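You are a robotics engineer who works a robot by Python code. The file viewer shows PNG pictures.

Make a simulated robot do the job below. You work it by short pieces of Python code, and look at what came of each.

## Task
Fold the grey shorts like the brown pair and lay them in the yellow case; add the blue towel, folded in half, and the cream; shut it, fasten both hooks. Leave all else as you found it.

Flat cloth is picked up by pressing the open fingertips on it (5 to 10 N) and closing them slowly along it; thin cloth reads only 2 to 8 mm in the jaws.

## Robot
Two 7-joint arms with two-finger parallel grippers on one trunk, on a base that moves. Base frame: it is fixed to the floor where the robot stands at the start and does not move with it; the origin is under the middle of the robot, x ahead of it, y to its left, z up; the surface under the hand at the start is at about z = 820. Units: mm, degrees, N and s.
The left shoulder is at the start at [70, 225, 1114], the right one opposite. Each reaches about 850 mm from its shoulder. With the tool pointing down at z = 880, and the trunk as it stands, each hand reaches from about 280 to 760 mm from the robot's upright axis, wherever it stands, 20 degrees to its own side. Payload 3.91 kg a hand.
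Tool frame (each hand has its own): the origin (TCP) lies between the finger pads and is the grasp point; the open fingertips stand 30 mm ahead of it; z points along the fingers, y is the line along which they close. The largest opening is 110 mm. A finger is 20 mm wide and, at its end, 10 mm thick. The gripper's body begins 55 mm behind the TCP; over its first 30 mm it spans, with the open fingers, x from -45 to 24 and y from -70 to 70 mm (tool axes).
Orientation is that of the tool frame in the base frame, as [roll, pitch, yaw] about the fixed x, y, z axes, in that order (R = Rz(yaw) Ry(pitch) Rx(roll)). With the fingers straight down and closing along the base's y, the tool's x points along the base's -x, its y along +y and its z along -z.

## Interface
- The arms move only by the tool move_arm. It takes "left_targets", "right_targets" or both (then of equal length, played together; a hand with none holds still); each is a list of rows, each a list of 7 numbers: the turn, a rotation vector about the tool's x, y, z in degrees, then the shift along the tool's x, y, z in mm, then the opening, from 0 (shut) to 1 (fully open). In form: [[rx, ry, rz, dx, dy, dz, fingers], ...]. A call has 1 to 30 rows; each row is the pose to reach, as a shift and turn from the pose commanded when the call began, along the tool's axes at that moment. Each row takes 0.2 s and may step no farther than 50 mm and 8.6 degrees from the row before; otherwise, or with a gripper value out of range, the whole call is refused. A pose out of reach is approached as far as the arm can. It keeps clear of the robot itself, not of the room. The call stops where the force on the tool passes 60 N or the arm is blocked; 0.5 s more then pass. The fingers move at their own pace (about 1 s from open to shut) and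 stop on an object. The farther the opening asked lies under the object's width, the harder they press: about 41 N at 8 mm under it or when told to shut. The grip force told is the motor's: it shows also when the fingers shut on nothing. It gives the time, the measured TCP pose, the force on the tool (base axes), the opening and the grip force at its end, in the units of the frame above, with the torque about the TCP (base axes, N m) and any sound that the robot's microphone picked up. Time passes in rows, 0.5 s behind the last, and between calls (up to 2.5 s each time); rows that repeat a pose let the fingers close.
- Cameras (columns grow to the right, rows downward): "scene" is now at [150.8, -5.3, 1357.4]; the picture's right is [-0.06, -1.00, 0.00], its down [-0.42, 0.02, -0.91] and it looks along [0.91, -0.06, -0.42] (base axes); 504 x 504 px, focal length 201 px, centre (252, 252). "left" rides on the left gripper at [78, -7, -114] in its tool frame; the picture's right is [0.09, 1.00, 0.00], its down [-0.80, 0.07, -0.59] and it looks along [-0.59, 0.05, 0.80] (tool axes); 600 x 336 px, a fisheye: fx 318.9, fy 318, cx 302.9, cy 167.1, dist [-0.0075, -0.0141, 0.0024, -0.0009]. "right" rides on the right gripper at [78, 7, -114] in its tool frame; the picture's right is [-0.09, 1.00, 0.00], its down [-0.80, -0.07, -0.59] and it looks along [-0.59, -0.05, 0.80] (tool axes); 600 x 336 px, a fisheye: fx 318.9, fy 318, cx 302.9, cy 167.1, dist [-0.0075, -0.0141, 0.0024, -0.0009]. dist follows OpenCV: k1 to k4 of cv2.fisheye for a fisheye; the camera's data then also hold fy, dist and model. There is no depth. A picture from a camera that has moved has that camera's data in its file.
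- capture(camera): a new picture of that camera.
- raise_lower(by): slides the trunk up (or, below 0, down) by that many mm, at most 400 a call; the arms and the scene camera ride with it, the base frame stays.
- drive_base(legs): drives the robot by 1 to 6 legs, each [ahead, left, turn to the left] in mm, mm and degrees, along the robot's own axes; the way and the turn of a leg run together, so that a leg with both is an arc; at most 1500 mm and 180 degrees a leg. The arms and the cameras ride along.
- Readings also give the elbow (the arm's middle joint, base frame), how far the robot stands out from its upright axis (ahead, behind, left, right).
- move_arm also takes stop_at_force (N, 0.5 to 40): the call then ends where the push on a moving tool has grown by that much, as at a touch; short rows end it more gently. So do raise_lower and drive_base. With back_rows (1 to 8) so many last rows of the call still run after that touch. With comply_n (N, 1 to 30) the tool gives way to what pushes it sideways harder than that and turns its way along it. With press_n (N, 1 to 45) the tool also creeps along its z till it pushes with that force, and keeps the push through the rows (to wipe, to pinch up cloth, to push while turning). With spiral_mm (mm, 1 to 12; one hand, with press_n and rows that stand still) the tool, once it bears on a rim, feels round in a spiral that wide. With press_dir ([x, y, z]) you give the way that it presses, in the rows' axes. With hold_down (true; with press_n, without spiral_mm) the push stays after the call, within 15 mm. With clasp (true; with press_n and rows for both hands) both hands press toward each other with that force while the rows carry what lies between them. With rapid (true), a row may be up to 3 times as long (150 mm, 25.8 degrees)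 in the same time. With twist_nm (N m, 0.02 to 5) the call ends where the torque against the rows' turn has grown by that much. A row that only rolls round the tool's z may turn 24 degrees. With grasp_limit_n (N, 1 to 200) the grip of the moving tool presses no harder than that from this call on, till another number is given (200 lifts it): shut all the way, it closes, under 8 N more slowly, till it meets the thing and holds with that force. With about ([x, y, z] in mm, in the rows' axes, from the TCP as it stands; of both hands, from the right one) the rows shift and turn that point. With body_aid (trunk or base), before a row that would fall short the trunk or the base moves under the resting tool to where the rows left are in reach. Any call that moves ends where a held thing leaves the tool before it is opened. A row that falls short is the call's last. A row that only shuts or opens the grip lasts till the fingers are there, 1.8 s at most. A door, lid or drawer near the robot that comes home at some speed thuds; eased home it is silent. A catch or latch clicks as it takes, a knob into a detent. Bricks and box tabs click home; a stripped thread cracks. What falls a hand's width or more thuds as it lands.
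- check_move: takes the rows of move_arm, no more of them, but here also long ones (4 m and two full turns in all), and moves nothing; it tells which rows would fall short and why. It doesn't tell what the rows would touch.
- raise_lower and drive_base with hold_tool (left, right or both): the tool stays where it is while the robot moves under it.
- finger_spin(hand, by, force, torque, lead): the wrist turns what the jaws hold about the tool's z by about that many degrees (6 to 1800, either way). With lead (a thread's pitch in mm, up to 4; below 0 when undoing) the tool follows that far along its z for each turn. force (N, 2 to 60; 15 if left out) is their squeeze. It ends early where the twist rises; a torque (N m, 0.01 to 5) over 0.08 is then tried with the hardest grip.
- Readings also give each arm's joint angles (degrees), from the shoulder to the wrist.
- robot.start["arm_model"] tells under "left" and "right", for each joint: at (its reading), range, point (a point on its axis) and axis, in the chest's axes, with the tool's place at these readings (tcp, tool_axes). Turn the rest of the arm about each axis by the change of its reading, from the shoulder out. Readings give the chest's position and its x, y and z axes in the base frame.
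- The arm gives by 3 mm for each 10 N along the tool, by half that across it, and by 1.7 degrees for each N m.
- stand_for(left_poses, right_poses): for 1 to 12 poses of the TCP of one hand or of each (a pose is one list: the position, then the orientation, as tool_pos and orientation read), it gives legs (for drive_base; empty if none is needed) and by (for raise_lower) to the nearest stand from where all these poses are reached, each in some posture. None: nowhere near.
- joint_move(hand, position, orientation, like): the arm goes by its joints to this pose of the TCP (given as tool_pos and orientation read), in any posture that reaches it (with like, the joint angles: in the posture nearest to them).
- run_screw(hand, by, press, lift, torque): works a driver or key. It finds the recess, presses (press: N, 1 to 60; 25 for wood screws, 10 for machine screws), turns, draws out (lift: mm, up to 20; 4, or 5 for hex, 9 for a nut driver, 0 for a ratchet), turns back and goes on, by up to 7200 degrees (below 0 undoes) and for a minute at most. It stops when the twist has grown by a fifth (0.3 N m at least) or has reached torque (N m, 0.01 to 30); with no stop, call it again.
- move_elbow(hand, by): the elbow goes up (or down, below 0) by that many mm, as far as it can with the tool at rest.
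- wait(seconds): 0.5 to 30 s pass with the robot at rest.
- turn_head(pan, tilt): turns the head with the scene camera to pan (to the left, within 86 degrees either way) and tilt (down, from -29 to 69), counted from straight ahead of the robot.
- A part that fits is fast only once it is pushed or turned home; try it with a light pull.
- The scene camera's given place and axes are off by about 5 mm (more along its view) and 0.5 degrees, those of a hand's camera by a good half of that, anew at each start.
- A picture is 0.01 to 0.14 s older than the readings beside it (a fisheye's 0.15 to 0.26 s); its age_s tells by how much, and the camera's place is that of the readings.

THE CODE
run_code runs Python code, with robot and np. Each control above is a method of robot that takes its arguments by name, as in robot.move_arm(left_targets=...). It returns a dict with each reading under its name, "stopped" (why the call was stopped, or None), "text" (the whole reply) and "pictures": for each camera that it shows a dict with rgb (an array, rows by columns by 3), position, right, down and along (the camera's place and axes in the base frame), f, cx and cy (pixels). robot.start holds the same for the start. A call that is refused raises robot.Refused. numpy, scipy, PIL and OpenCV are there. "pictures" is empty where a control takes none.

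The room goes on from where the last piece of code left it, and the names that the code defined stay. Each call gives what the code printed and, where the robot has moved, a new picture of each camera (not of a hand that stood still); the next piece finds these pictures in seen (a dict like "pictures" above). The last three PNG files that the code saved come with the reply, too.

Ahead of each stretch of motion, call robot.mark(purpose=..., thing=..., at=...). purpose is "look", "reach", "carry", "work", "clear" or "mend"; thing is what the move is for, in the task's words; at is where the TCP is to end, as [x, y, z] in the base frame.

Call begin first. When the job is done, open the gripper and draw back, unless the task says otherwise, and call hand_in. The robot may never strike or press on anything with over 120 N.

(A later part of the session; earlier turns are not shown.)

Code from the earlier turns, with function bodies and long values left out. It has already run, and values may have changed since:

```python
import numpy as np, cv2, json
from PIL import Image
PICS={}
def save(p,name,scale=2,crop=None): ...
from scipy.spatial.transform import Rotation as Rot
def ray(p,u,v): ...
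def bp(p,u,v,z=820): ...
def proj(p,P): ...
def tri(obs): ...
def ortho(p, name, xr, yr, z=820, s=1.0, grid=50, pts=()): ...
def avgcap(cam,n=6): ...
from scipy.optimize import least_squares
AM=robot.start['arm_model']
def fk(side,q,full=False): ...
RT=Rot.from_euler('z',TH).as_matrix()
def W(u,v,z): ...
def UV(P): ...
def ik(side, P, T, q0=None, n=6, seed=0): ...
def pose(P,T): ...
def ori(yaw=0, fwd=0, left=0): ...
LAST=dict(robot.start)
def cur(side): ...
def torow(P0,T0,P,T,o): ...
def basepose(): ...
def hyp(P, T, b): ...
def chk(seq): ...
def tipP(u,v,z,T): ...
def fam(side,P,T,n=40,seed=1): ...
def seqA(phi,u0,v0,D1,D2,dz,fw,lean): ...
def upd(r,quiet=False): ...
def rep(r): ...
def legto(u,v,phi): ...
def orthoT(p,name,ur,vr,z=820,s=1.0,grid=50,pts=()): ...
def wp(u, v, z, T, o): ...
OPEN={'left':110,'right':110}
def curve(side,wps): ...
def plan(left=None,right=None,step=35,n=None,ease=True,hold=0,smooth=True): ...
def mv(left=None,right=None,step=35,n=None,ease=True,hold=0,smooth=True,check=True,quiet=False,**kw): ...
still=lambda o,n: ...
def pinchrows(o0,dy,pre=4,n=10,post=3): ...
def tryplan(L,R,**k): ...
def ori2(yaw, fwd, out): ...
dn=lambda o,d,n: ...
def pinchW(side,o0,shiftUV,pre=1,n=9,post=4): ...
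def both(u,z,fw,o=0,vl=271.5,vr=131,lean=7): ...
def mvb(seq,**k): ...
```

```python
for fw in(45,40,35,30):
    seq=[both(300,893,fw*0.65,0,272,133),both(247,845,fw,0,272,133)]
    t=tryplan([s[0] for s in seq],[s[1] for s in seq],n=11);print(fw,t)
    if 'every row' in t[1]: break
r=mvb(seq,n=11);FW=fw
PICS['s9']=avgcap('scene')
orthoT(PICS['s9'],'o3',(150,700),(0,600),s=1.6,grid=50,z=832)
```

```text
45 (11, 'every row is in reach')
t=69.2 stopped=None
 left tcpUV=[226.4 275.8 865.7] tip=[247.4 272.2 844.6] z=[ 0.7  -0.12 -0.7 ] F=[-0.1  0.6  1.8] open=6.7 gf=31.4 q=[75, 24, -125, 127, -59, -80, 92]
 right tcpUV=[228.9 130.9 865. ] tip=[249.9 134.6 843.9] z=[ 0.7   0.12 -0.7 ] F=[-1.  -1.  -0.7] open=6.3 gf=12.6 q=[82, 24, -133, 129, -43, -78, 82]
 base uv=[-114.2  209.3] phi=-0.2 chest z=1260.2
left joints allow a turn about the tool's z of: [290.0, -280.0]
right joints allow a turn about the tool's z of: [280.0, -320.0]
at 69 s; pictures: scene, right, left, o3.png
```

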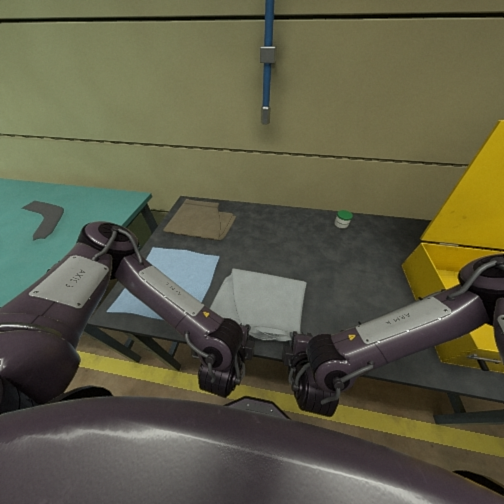

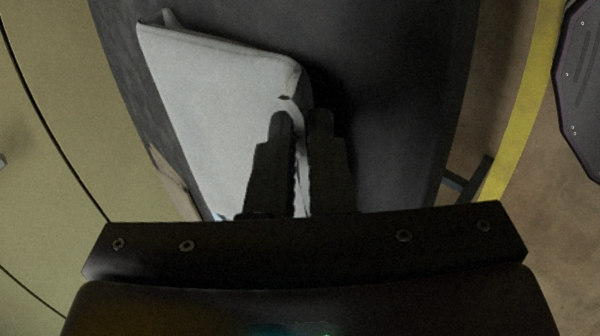

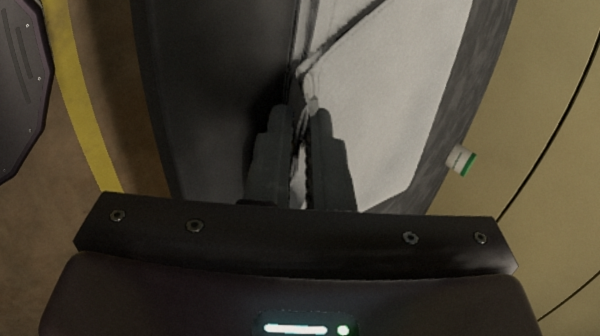

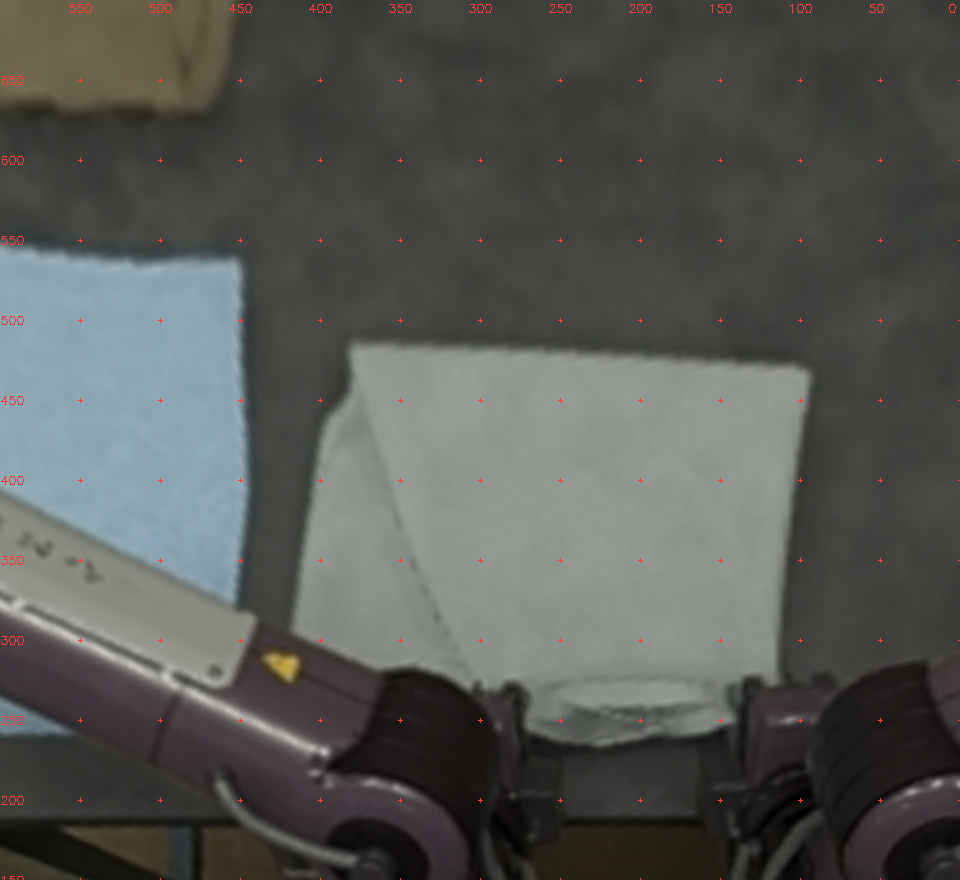

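```python
robot.mark(purpose="clear",thing="grey shorts: let go of the waistband",at=W(175,204,868).round().tolist())
a=plan([both(247,845,45,26,272,133)[0]],[both(248,845,45,26,272,134)[1]],n=3,ease=False)
b=plan([both(196,846,45,26,274,132)[0]],[both(197,846,45,26,274,132)[1]],n=6)
for k in b:
    for row in b[k]: row[6]=26/110
rows={k:a[k]+[a[k][-1]]+b[k] for k in a}
print(robot.check_move(**rows)['text'])
if 'every row' in robot.check_move(**rows)['text']:
    upd(robot.move_arm(**rows));OPEN.update(left=26,right=26)
PICS['s9']=avgcap('scene')
orthoT(PICS['s9'],'o3',(150,600),(0,550),s=2,grid=50,z=832)
save(avgcap('left'),'c1',3,crop=(160,0,520,230));save(avgcap('right'),'c2',3,crop=(80,0,440,230))
```

```text
every row is in reach
t=71.8 stopped=None
 left tcpUV=[175.  278.2 867.5] tip=[196.  274.6 846.4] z=[ 0.7  -0.12 -0.7 ] F=[-0.8  0.9  1.2] open=25.5 gf=0.0 q=[62, 30, -119, 131, -58, -92, 83]
 right tcpUV=[175.7 128.5 867. ] tip=[196.8 132.2 846. ] z=[ 0.7   0.12 -0.7 ] F=[-0.4 -1.4 -0.5] open=26.3 gf=0.0 q=[72, 28, -130, 133, -45, -90, 80]
 base uv=[-114.2  209.3] phi=-0.2 chest z=1259.9
left joints allow a turn about the tool's z of: [70.0, -120.0]
right joints allow a turn about the tool's z of: [120.0, -270.0]
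at 72 s; pictures: scene, right, left, o3.png, c1.png, c2.png
```

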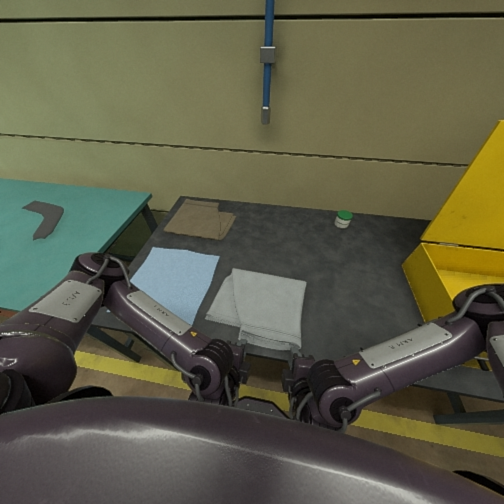

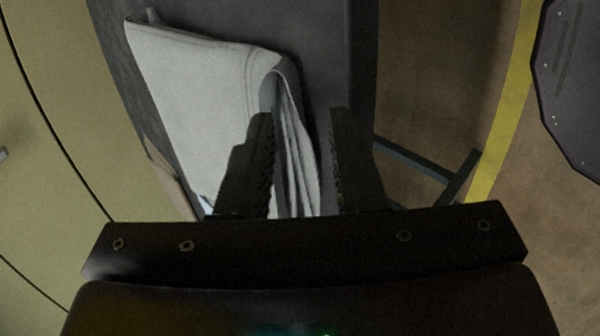

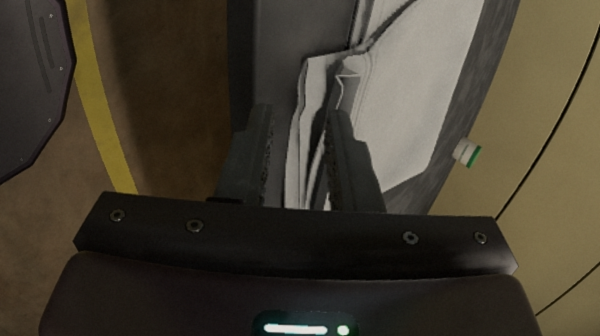

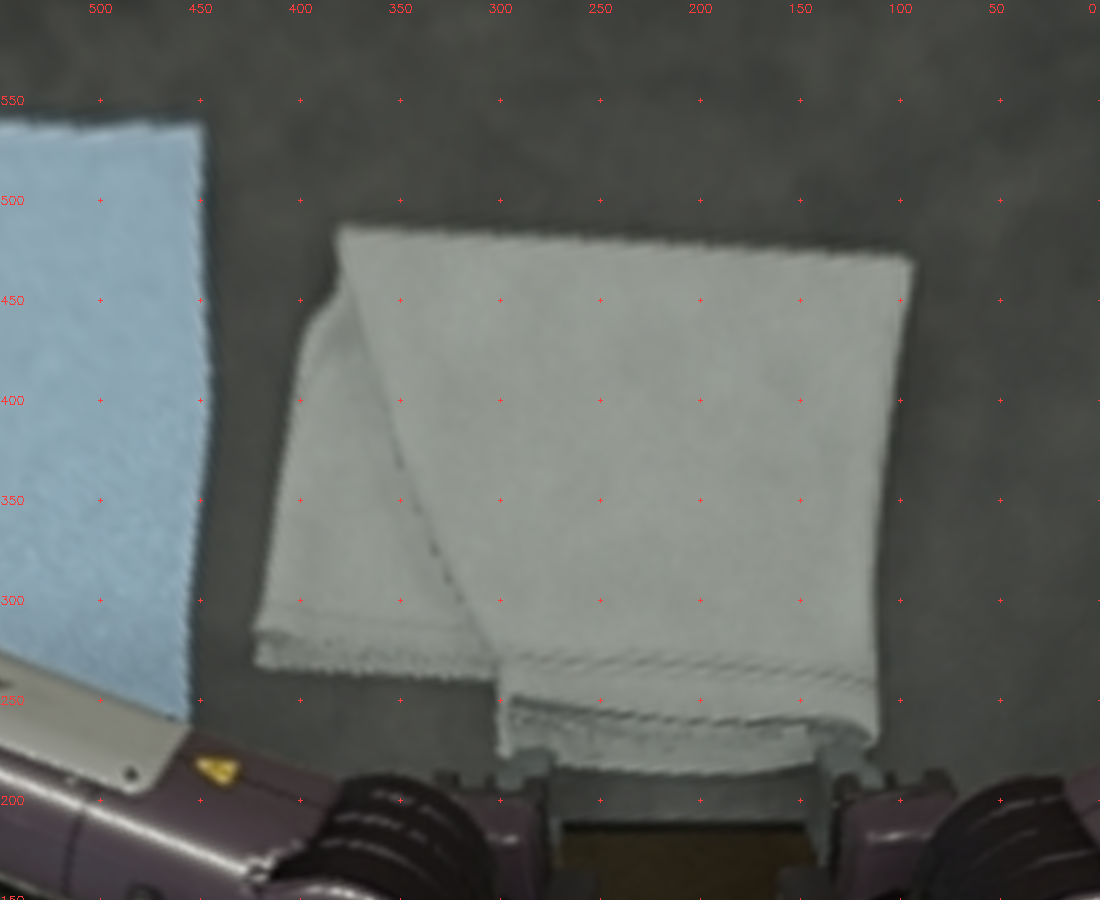

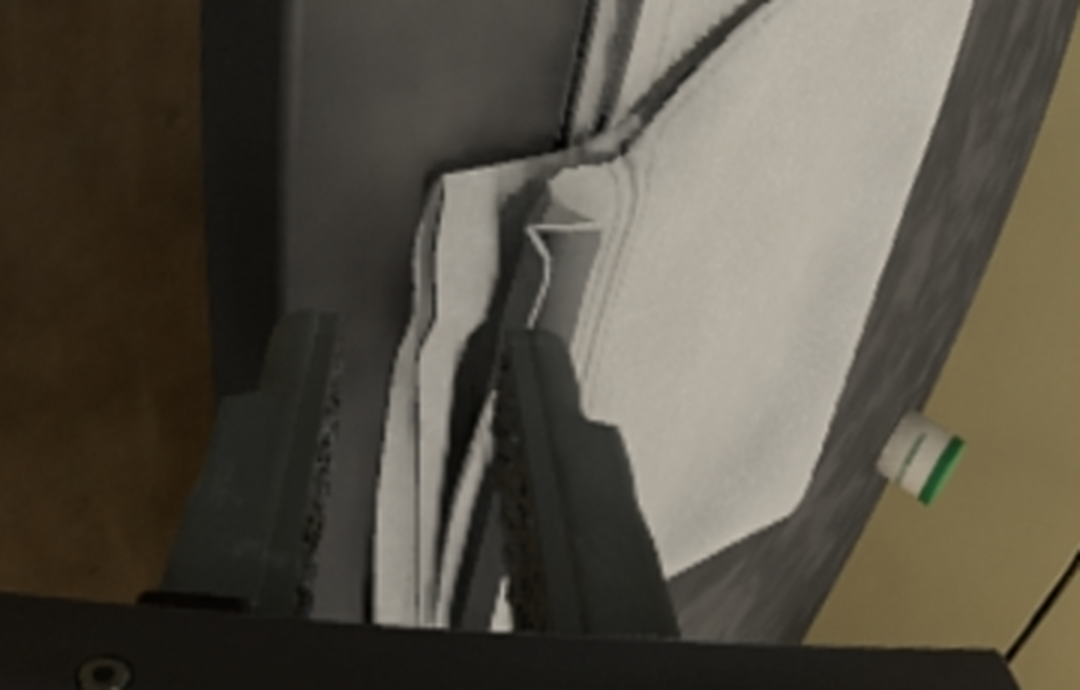

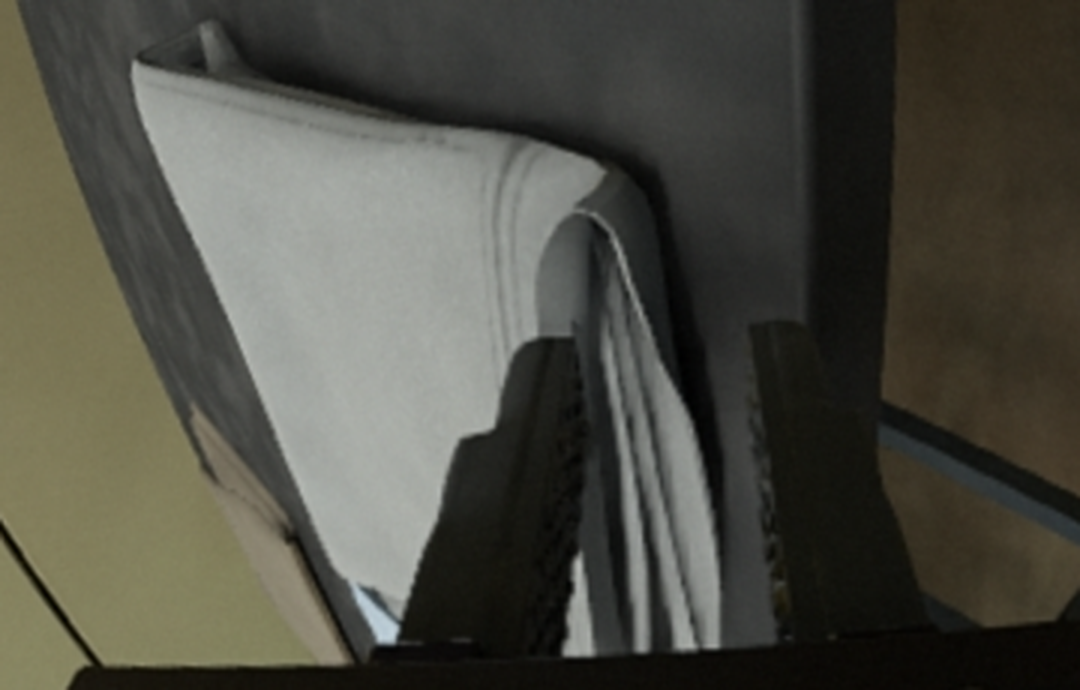

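```python
def overlay(p,segs,name,scale=3,crop=None,pts=()):
    im=np.array(Image.fromarray(p['rgb']).resize((int(p['rgb'].shape[1]*scale),int(p['rgb'].shape[0]*scale)),Image.LANCZOS))
    for a,b in segs:
        P=np.array([W(*(np.array(a)*(1-t)+np.array(b)*t)) for t in np.linspace(0,1,40)])
        uv=proj(p,P)*scale
        for q in uv:
            if abs(q[0])<9000: cv2.circle(im,(int(round(q[0])),int(round(q[1]))),1,(255,0,255),-1)
    for a in pts:
        q=proj(p,W(*a))[0]*scale; cv2.drawMarker(im,(int(q[0]),int(q[1])),(255,0,0),cv2.MARKER_CROSS,14,1)
    if crop is not None: im=im[int(crop[1]*scale):int(crop[3]*scale),int(crop[0]*scale):int(crop[2]*scale)]
    if name: Image.fromarray(im).save(name+'.png')
    return im
def boxsegs(u0,u1,v0,v1,z0,z1):
    c=[(u0,v0),(u1,v0),(u1,v1),(u0,v1)];S=[]
    for i in range(4):
        a,b=c[i],c[(i+1)%4];S+=[((*a,z0),(*b,z0)),((*a,z1),(*b,z1)),((*a,z0),(*a,z1))]
    return S
S=boxsegs(259,619,-768,-295,820,946)
overlay(PICS['s2'],S,'c1',5,crop=(110,50,380,340))
Image.fromarray(np.vstack([overlay(PICS['r0'],S,None,2),overlay(PICS['r1'],S,None,2)])).save('c2.png')
overlay(PICS['l2'],S,'c3',4,crop=(0,0,300,336))
```

```text
at 72 s; pictures: c1.png, c2.png, c3.png
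```

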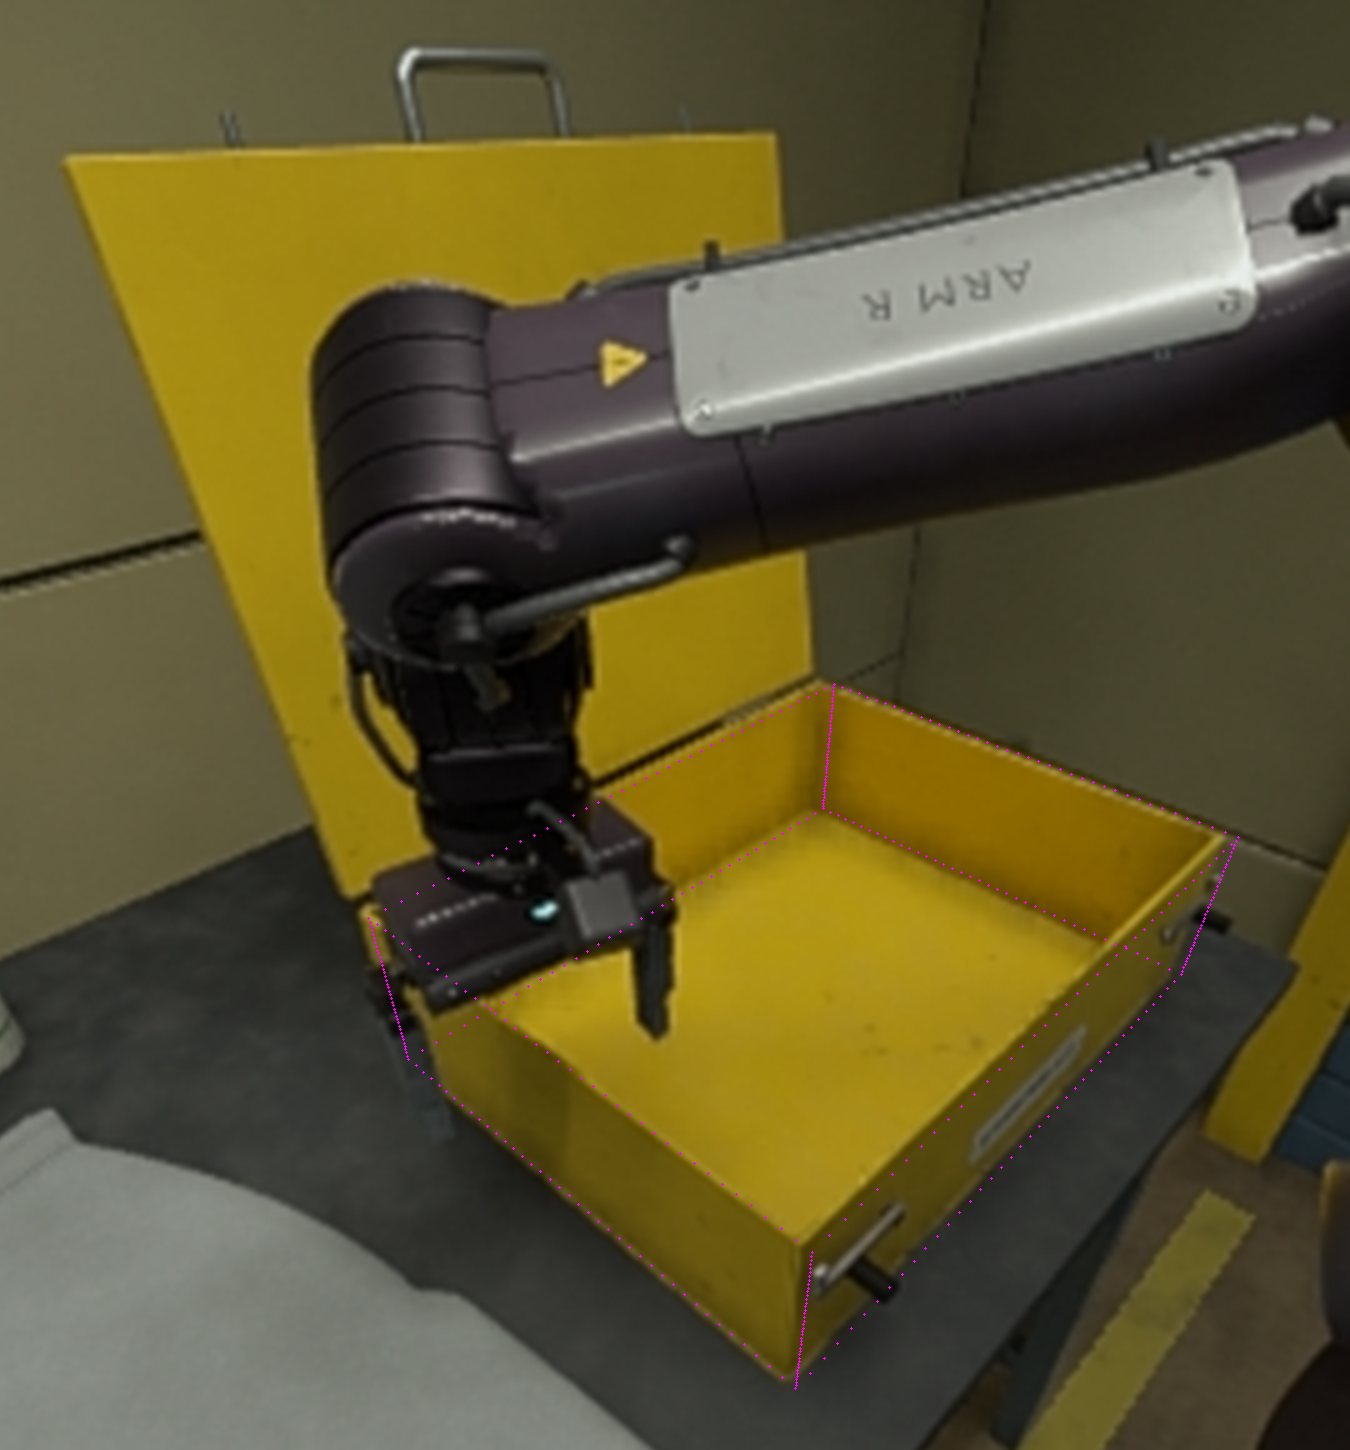

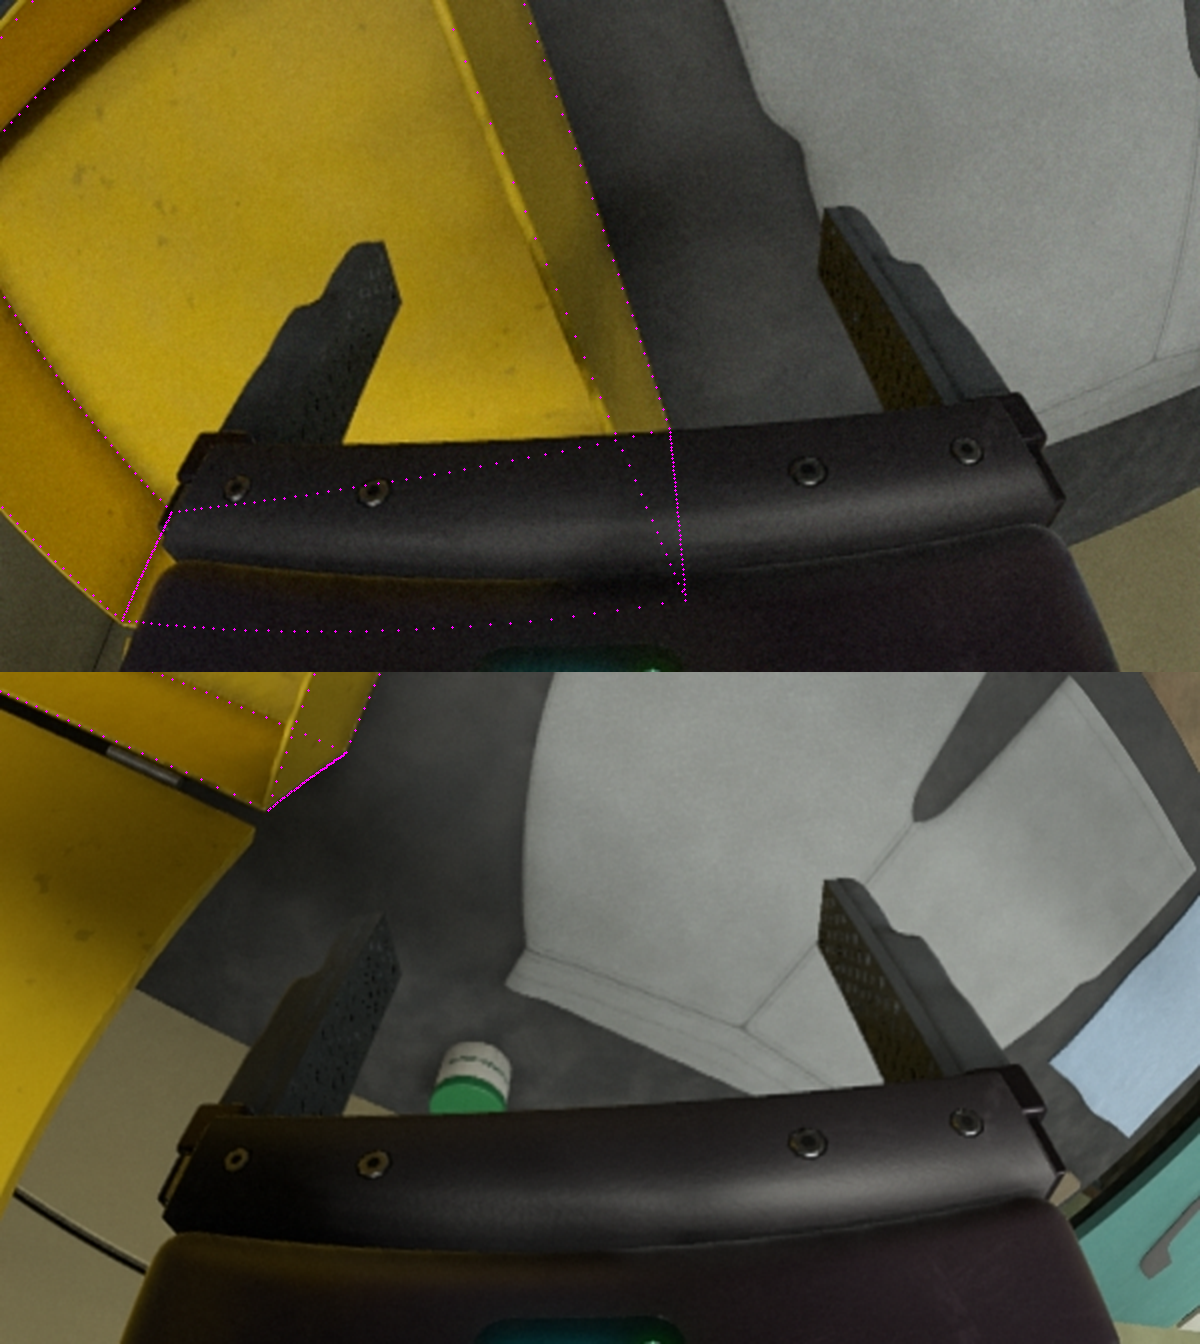

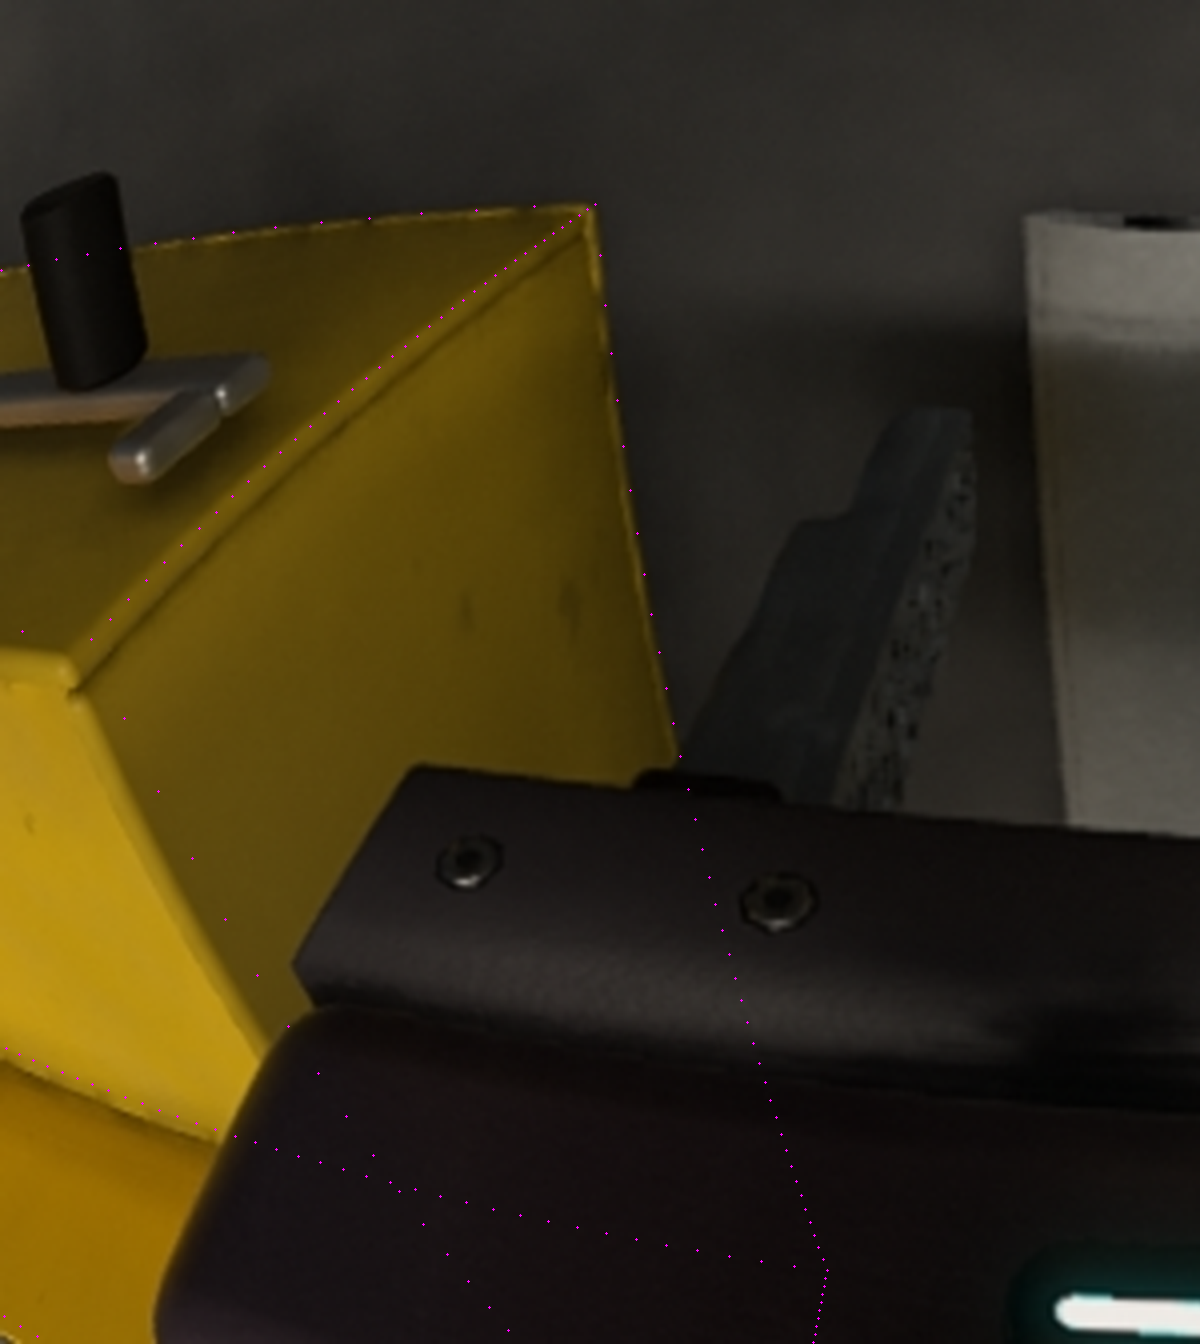

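```python
robot.mark(purpose="reach",thing="folded grey shorts: crosswise fold",at=W(450,235,860).round().tolist())
seq=[both(205,890,38,30,280,132,6),both(450,885,-9,52,333,137,0)]
print(tryplan([s[0] for s in seq],[s[1] for s in seq],step=36))
r=mvb(seq,step=36)
PICS['l8']=avgcap('left');PICS['r8']=avgcap('right')
orthoT(PICS['l8'],'o1',(260,540),(60,460),s=2.6,grid=20,z=840)
orthoT(PICS['r8'],'o2',(260,540),(60,460),s=2.6,grid=20,z=840)
```

```text
(11, "left hand would fall short: row 2 (row 2: the arm would meet the robot's body; short by 5.0 mm and 1.0 degrees; another posture of the arm reaches the last pose; with body_aid the robot looks for a place from which the rows are in reach)")
Traceback (most recent call last):
  File "code37", line 5, in <module>
    r=mvb(seq,step=36)
  File "code32", line 4, in mvb
    def mvb(seq,**k): return mv([s[0] for s in seq],[s[1] for s in seq],**k)
                             ~~^^^^^^^^^^^^^^^^^^^^^^^^^^^^^^^^^^^^^^^^^^^^^
  File "code14", line 34, in mv
    if 'every row is in reach' not in t: raise RuntimeError(t)
                                         ^^^^^^^^^^^^^^^^^^^^^
RuntimeError: left hand would fall short: row 2 (row 2: the arm would meet the robot's body; short by 5.0 mm and 1.0 degrees; another posture of the arm reaches the last pose; with body_aid the robot looks for a place from which the rows are in reach)
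at 72 s; pictures: scene
```

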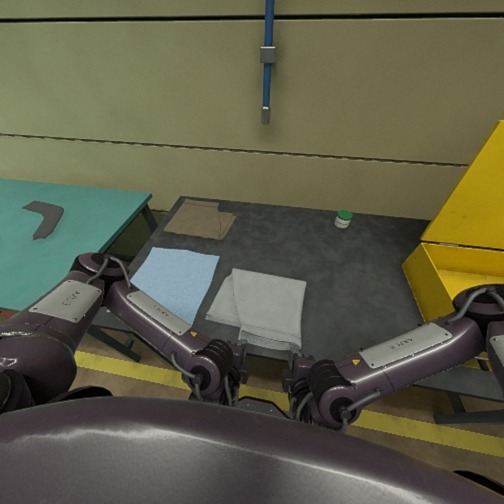

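```python
for w in(both(203,880,30,30,284,132,6),both(205,878,28,30,290,130,7),both(208,878,22,30,290,130,7)):
    seq=[w,both(450,885,-9,52,333,137,0)]
    t=tryplan([s[0] for s in seq],[s[1] for s in seq],step=34);print(t)
    if 'every row' in t[1]: break
r=mvb(seq,step=34)
PICS['l8']=avgcap('left');PICS['r8']=avgcap('right')
orthoT(PICS['l8'],'o1',(260,540),(60,460),s=2.6,grid=20,z=840)
orthoT(PICS['r8'],'o2',(260,540),(60,460),s=2.6,grid=20,z=840)
```

```text
(13, 'left hand would fall short: row 11, 12 (row 11: joint 6 at its end (1 is at the shoulder); short by 20.0 mm and 2.0 degrees; another posture of the arm reaches the last pose; with body_aid the robot looks for a place from which the rows are in reach)')
(13, 'left hand would fall short: row 11, 12 (row 11: joint 6 at its end (1 is at the shoulder); short by 23.0 mm and 2.0 degrees; another posture of the arm reaches the last pose; with body_aid the robot looks for a place from which the rows are in reach)')
(14, 'left hand would fall short: row 12, 13 (row 12: joint 6 at its end (1 is at the shoulder); short by 32.0 mm and 3.0 degrees; another posture of the arm reaches the last pose; with body_aid the robot looks for a place from which the rows are in reach)')
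Traceback (most recent call last):
  File "code38", line 6, in <module>
    r=mvb(seq,step=34)
  File "code32", line 4, in mvb
    def mvb(seq,**k): return mv([s[0] for s in seq],[s[1] for s in seq],**k)
                             ~~^^^^^^^^^^^^^^^^^^^^^^^^^^^^^^^^^^^^^^^^^^^^^
  File "code14", line 34, in mv
    if 'every row is in reach' not in t: raise RuntimeError(t)
                                         ^^^^^^^^^^^^^^^^^^^^^
RuntimeError: left hand would fall short: row 12, 13 (row 12: joint 6 at its end (1 is at the shoulder); short by 32.0 mm and 3.0 degrees; another posture of the arm reaches the last pose; with body_aid the robot looks for a place from which the rows are in reach)
at 72 s; pictures: scene
```

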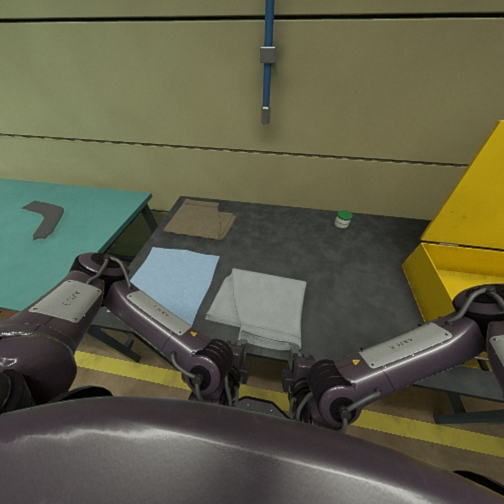

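```python
cands=[[both(204,882,34,30,282,132,6)],[both(210,884,38,30,280,132,7)],[both(207,880,36,30,278,132,7)],
       [both(207,880,36,30,278,132,7),both(330,915,10,40,290,134,5)],[both(204,880,32,30,278,132,7),both(330,915,8,40,285,134,5)]]
ok=[]
for c in cands:
    seq=c+[both(450,885,-9,52,333,137,0)]
    t=tryplan([s[0] for s in seq],[s[1] for s in seq],step=32);print(t)
    if 'every row' in t[1]: ok.append(seq)
```

```text
(13, 'left hand would fall short: row 12 (row 12: joint 6 at its end (1 is at the shoulder); short by 35.0 mm and 4.0 degrees; another posture of the arm reaches the last pose; with body_aid the robot looks for a place from which the rows are in reach)')
(12, 'every row is in reach')
(13, 'every row is in reach')
(13, 'left hand would fall short: row 10, 11, 12 (row 10: joint 6 at its end (1 is at the shoulder); short by 17.0 mm and 3.0 degrees; another posture of the arm reaches the last pose; with body_aid the robot looks for a place from which the rows are in reach)')
(14, 'left hand would fall short: row 10, 11, 12, 13, 14 (row 10: joint 6 at its end (1 is at the shoulder); short by 7.0 mm and 1.0 degrees; another posture of the arm reaches the last pose; with body_aid the robot looks for a place from which the rows are in reach)\nright hand would fall short: row 11, 12, 13 (row 11: joint 6 at its end (1 is at the shoulder); short by 28.0 mm and 4.0 degrees; another posture of the arm reaches the last pose; with body_aid the robot looks for a place from which the rows are in reach)')
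at 72 s; pictures: scene
```

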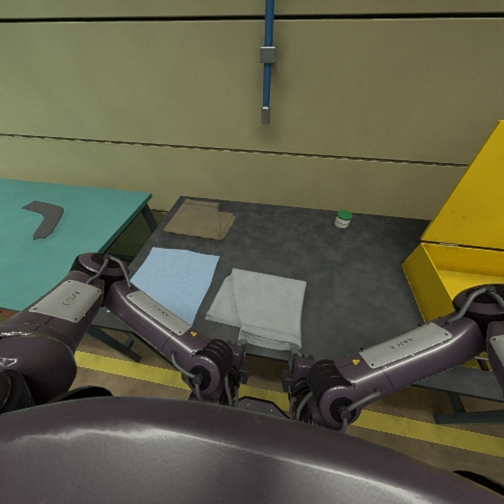

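```python
robot.mark(purpose="reach",thing="folded grey shorts: crosswise fold",at=W(450,235,860).round().tolist())
r=mvb(ok[1],step=32)
print(LAST['left_elbow'],LAST['right_elbow'])
PICS['l8']=avgcap('left');PICS['r8']=avgcap('right')
orthoT(PICS['l8'],'o1',(260,540),(60,460),s=2.6,grid=20,z=840)
orthoT(PICS['r8'],'o2',(260,540),(60,460),s=2.6,grid=20,z=840)
```

```text
t=77.0 stopped=None
 left tcpUV=[454.4 331.5 915.1] tip=[449.8 331.3 885.5] z=[-0.15 -0.01 -0.99] F=[-1.7 -0.4  1.4] open=51.4 gf=0.1 q=[32, -7, -7, 74, -1, -116, -79]
 right tcpUV=[455.5 136.1 914. ] tip=[450.8 136.  884.4] z=[-0.15 -0.   -0.99] F=[-1.2 -1.2 -1.4] open=52.5 gf=0.2 q=[35, -11, -13, 69, 2, -114, -76]
 base uv=[-114.2  209.3] phi=-0.2 chest z=1259.1
left joints allow a turn about the tool's z of: [100.0, -40.0]
right joints allow a turn about the tool's z of: [40.0, -30.0]
[52.0, 411.0, 1019.0] [129.0, 69.0, 1029.0]
at 77 s; pictures: scene, right, left, o1.png, o2.png
```

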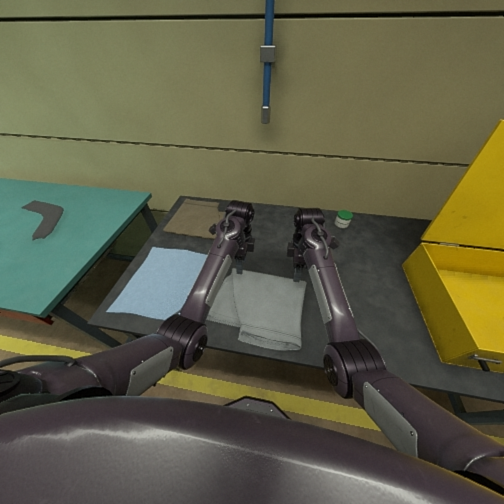

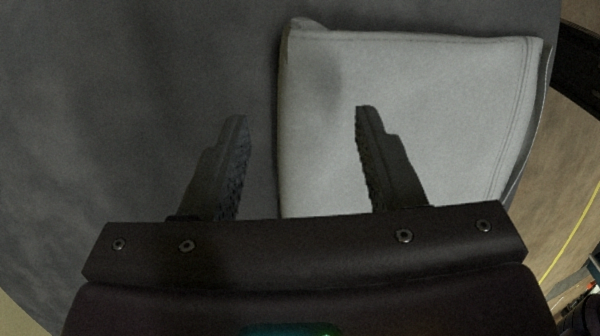

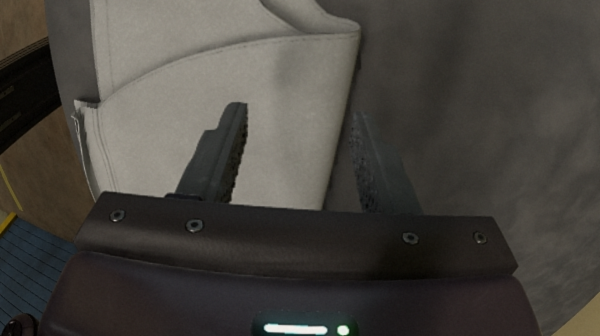

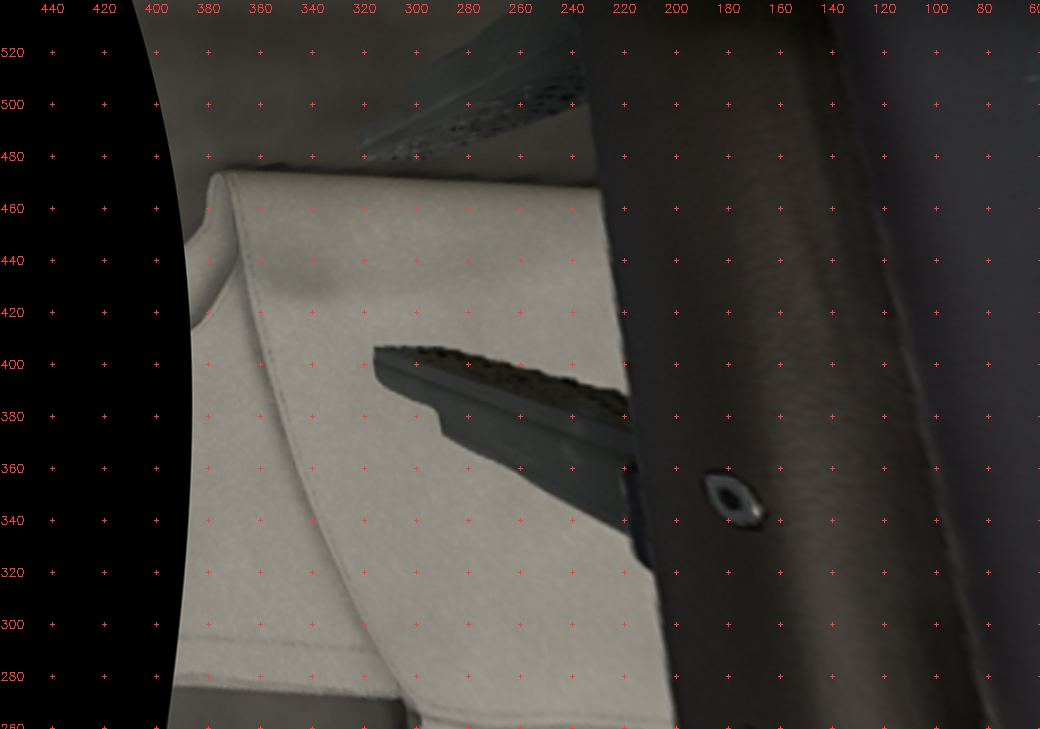

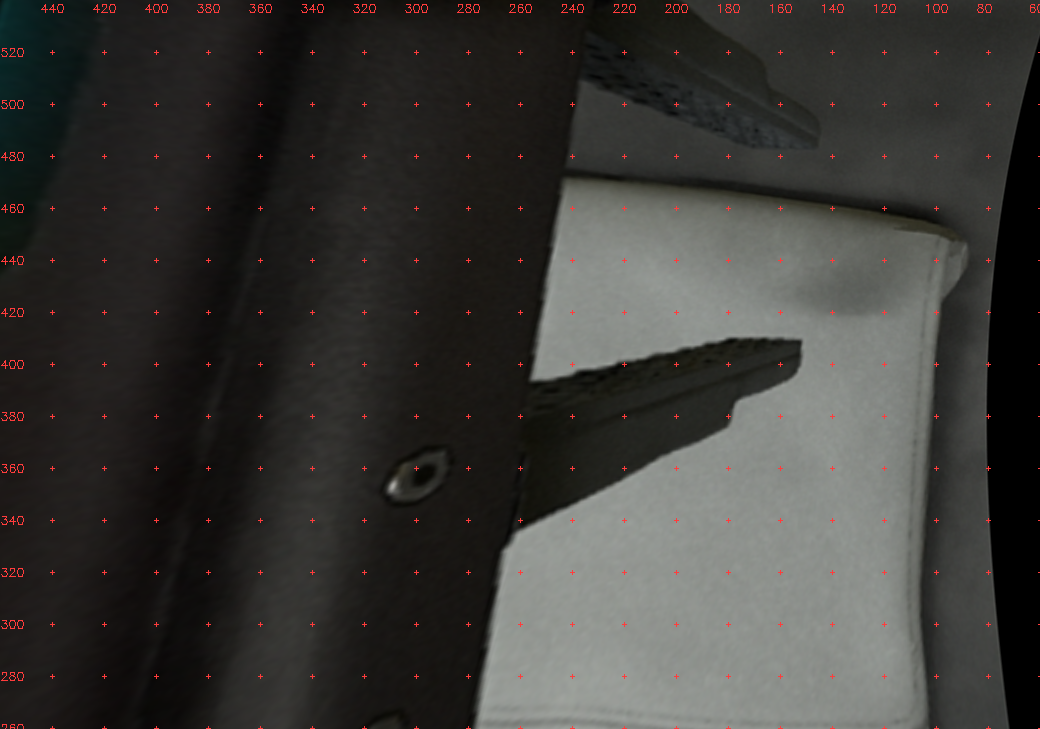

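```python
b0=(-114.2,209.3,-0.2,0)
def two(u,z,fw,du=12,vl=333,vr=137): return tipP(u+du/2,vl,z,ori2(-93,fw,0)),tipP(u-du/2,vr,z,ori2(87,fw,0))
for f1 in(10,25,40):
    print(f1,chk([(b0,*two(445,826,-9)),(b0,*two(425,826,-9)),(b0,*two(400,900,0)),(b0,*two(360,990,f1*.6)),(b0,*two(320,1060,f1,0)),(b0,*two(420,960,f1/2,0)),(b0,*two(535,850,0,0))]))
```

```text
10 left hand would fall short: row 4, 5, 6 (row 4: joint 6 at its end (1 is at the shoulder); short by 99.0 mm and 6.0 degrees; another posture of the arm reaches the last pose; with body_aid the robot looks for a place from which the rows are in reach)
right hand would fall short: row 4, 5, 6 (row 4: joint 6 at its end (1 is at the shoulder); short by 96.0 mm and 6.0 degrees; another posture of the arm reaches the last pose; with body_aid the robot looks for a place from which the rows are in reach)
25 left hand would fall short: row 4, 5, 6 (row 4: joint 6 at its end (1 is at the shoulder); short by 98.0 mm and 14.0 degrees; another posture of the arm reaches the last pose; with body_aid the robot looks for a place from which the rows are in reach)
right hand would fall short: row 4, 5, 6 (row 4: joint 6 at its end (1 is at the shoulder); short by 91.0 mm and 13.0 degrees; another posture of the arm reaches the last pose; with body_aid the robot looks for a place from which the rows are in reach)
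40 left hand would fall short: row 5 (row 5: joint 4 at its end (1 is at the shoulder); short by 6.0 mm and 1.0 degrees; another posture of the arm reaches the last pose; with body_aid the robot looks for a place from which the rows are in reach)
at 77 s; pictures: scene
```

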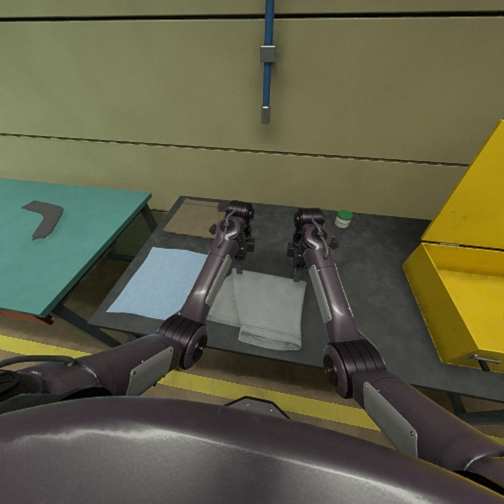

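```python
def tochest(P,T):
    C=np.array(LAST['chest position']);A=np.array(LAST['chest axes']).T
    return A.T@(P-C),A.T@T
def swing(side,P,T,q0,zs):
    m=AM[side];lo=np.array(m['range'])[:,0]-2;hi=np.array(m['range'])[:,1]+2
    P,T=tochest(P,T);q=np.clip(np.array(q0,float),lo+.01,hi-.01);out=[]
    sg=1 if side=='left' else -1
    q[1]+=3;q[2]-=3
    for z in zs:
        def f(x):
            p,t,pts=fk(side,x,True);return np.r_[p-P,Rot.from_matrix(t@T.T).as_rotvec()*300,0.3*(pts[3][2]-z),(x-q)*0.01]
        r=least_squares(f,q,bounds=(lo,hi),max_nfev=60);q=r.x
        out.append((z,round(np.linalg.norm(r.fun[:6]),1),fk(side,q,True)[2][3].round().tolist(),q.round().tolist()))
    return out
for z in(885,858):
    print(z)
    for o in swing('left',*tipP(451,333,z,ori2(-93,-9,0)),LAST['left_joint angles'],range(-220,100,40)): print(o)
```

```text
885
(-220, np.float64(0.8), [261.0, 210.0, -227.0], [37.0, -1.0, -22.0, 69.0, 35.0, -117.0, -108.0])
(-180, np.float64(5.1), [268.0, 211.0, -221.0], [39.0, -1.0, -24.0, 66.0, 40.0, -117.0, -112.0])
(-140, np.float64(10.1), [275.0, 210.0, -214.0], [41.0, -1.0, -27.0, 63.0, 46.0, -117.0, -117.0])
(-100, np.float64(17.3), [287.0, 205.0, -202.0], [44.0, -2.0, -29.0, 57.0, 55.0, -117.0, -125.0])
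(-60, np.float64(31.5), [351.0, 144.0, -50.0], [76.0, -17.0, 21.0, 0.0, 86.0, -68.0, -162.0])
(-20, np.float64(31.6), [351.0, 145.0, -49.0], [76.0, -17.0, 21.0, 0.0, 86.0, -68.0, -162.0])
(20, np.float64(31.7), [351.0, 145.0, -48.0], [76.0, -17.0, 22.0, 0.0, 86.0, -67.0, -162.0])
(60, np.float64(31.9), [351.0, 146.0, -47.0], [77.0, -17.0, 23.0, 0.0, 86.0, -66.0, -162.0])
858
(-220, np.float64(0.0), [269.0, 210.0, -220.0], [39.0, -1.0, -28.0, 61.0, 53.0, -115.0, -123.0])
(-180, np.float64(4.5), [283.0, 206.0, -206.0], [43.0, -1.0, -33.0, 55.0, 65.0, -117.0, -133.0])
(-140, np.float64(14.7), [312.0, 175.0, -164.0], [53.0, -7.0, -35.0, 33.0, 86.0, -117.0, -155.0])
(-100, np.float64(16.2), [315.0, 171.0, -158.0], [54.0, -8.0, -34.0, 30.0, 86.0, -117.0, -155.0])
(-60, np.float64(24.7), [353.0, 157.0, -56.0], [76.0, -15.0, 41.0, 0.0, 86.0, -48.0, -164.0])
(-20, np.float64(24.7), [353.0, 157.0, -56.0], [76.0, -15.0, 41.0, 0.0, 86.0, -48.0, -164.0])
(20, np.float64(24.8), [353.0, 157.0, -55.0], [76.0, -15.0, 41.0, 0.0, 86.0, -48.0, -164.0])
(60, np.float64(25.0), [353.0, 157.0, -54.0], [76.0, -15.0, 41.0, 0.0, 86.0, -48.0, -164.0])
at 77 s; pictures: none, as the robot has not moved
```

```python
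for f1,ub,u1 in((40,-145,335),(45,-150,345),(35,-160,340),(50,-150,360)):
    b1=(ub,209.3,-0.2,0)
    print(f1,ub,chk([(b0,*two(445,826,-9)),(b0,*two(425,826,-9)),(b0,*two(410,880,5)),(b0,*two(380,970,f1*.65)),(b0,*two(u1,1060,f1,0)),(b1,*two(300,1060,f1,0)),(b1,*two(380,990,f1*.7,0)),(b1,*two(460,920,f1*.4,0)),(b1,*two(538,850,4,0))]))
```

```text
40 -145 every row is in reach
45 -150 every row is in reach
35 -160 every row is in reach
50 -150 left hand would fall short: row 6 (row 6: joint 4 at its end (1 is at the shoulder); short by 12.0 mm and 0.0 degrees; another posture of the arm reaches the last pose; with body_aid the robot looks for a place from which the rows are in reach)
right hand would fall short: row 6 (row 6: the arm would meet the robot's body; short by 12.0 mm and 0.0 degrees; another posture of the arm reaches the last pose; with body_aid the robot looks for a place from which the rows are in reach)
at 77 s; pictures: scene
```

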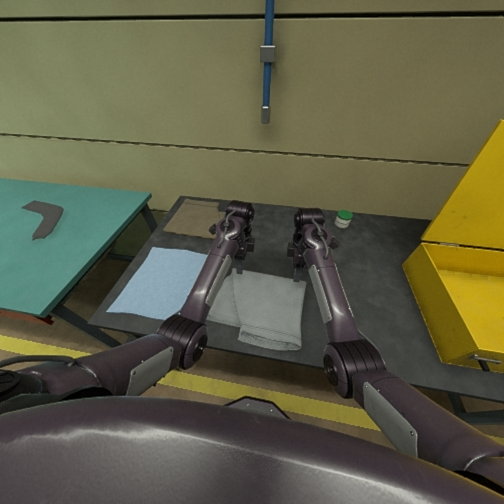

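```python
robot.mark(purpose="reach",thing="folded grey shorts: crosswise fold",at=W(450,235,857).round().tolist())
def two(u,z,fw,o=0,du=12,vl=333,vr=137,yaw=-3): return wp(u+du/2,vl,z,ori2(-90+yaw,fw,0),o),wp(u-du/2,vr,z,ori2(90+yaw,fw,0),o)
r=mvb([two(448,838,-9,52)],n=5)
r=upd(robot.move_arm(left_targets=dn(52,4,8),right_targets=dn(52,4,8),press_n=8))
save(avgcap('left'),'c1',3,crop=(100,0,500,240));save(avgcap('right'),'c2',3,crop=(100,0,500,240))
```

```text
t=79.1 stopped=None
 left tcpUV=[458.7 333.5 867.6] tip=[454.1 333.5 838. ] z=[-0.15  0.   -0.99] F=[0.1 0.9 0. ] open=51.4 gf=0.0 q=[32, -7, -7, 68, -2, -108, -81]
 right tcpUV=[446.1 137.4 869.1] tip=[441.3 137.5 839.5] z=[-0.16  0.   -0.99] F=[-0.4 -2.2 -0.7] open=52.5 gf=0.1 q=[31, -10, -13, 67, 3, -108, -74]
 base uv=[-114.2  209.3] phi=-0.2 chest z=1259.1
left joints allow a turn about the tool's z of: [150.0, -50.0]
right joints allow a turn about the tool's z of: [40.0, -30.0]
t=80.9 stopped=None
 left tcpUV=[456.  333.2 855.3] tip=[451.5 333.3 825.6] z=[-0.15  0.   -0.99] F=[-1.6  0.7  8.2] open=51.1 gf=0.0 q=[31, -7, -7, 67, -3, -106, -80]
 right tcpUV=[444.3 137.6 855.2] tip=[439.9 137.7 825.5] z=[-0.15  0.01 -0.99] F=[ 1.3 -1.5  7.8] open=52.2 gf=0.1 q=[30, -10, -13, 66, 3, -106, -74]
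 base uv=[-114.2  209.3] phi=-0.2 chest z=1259.3
left joints allow a turn about the tool's z of: [160.0, -50.0]
right joints allow a turn about the tool's z of: [40.0, -40.0]
at 81 s; pictures: scene, right, left, c1.png, c2.png
```

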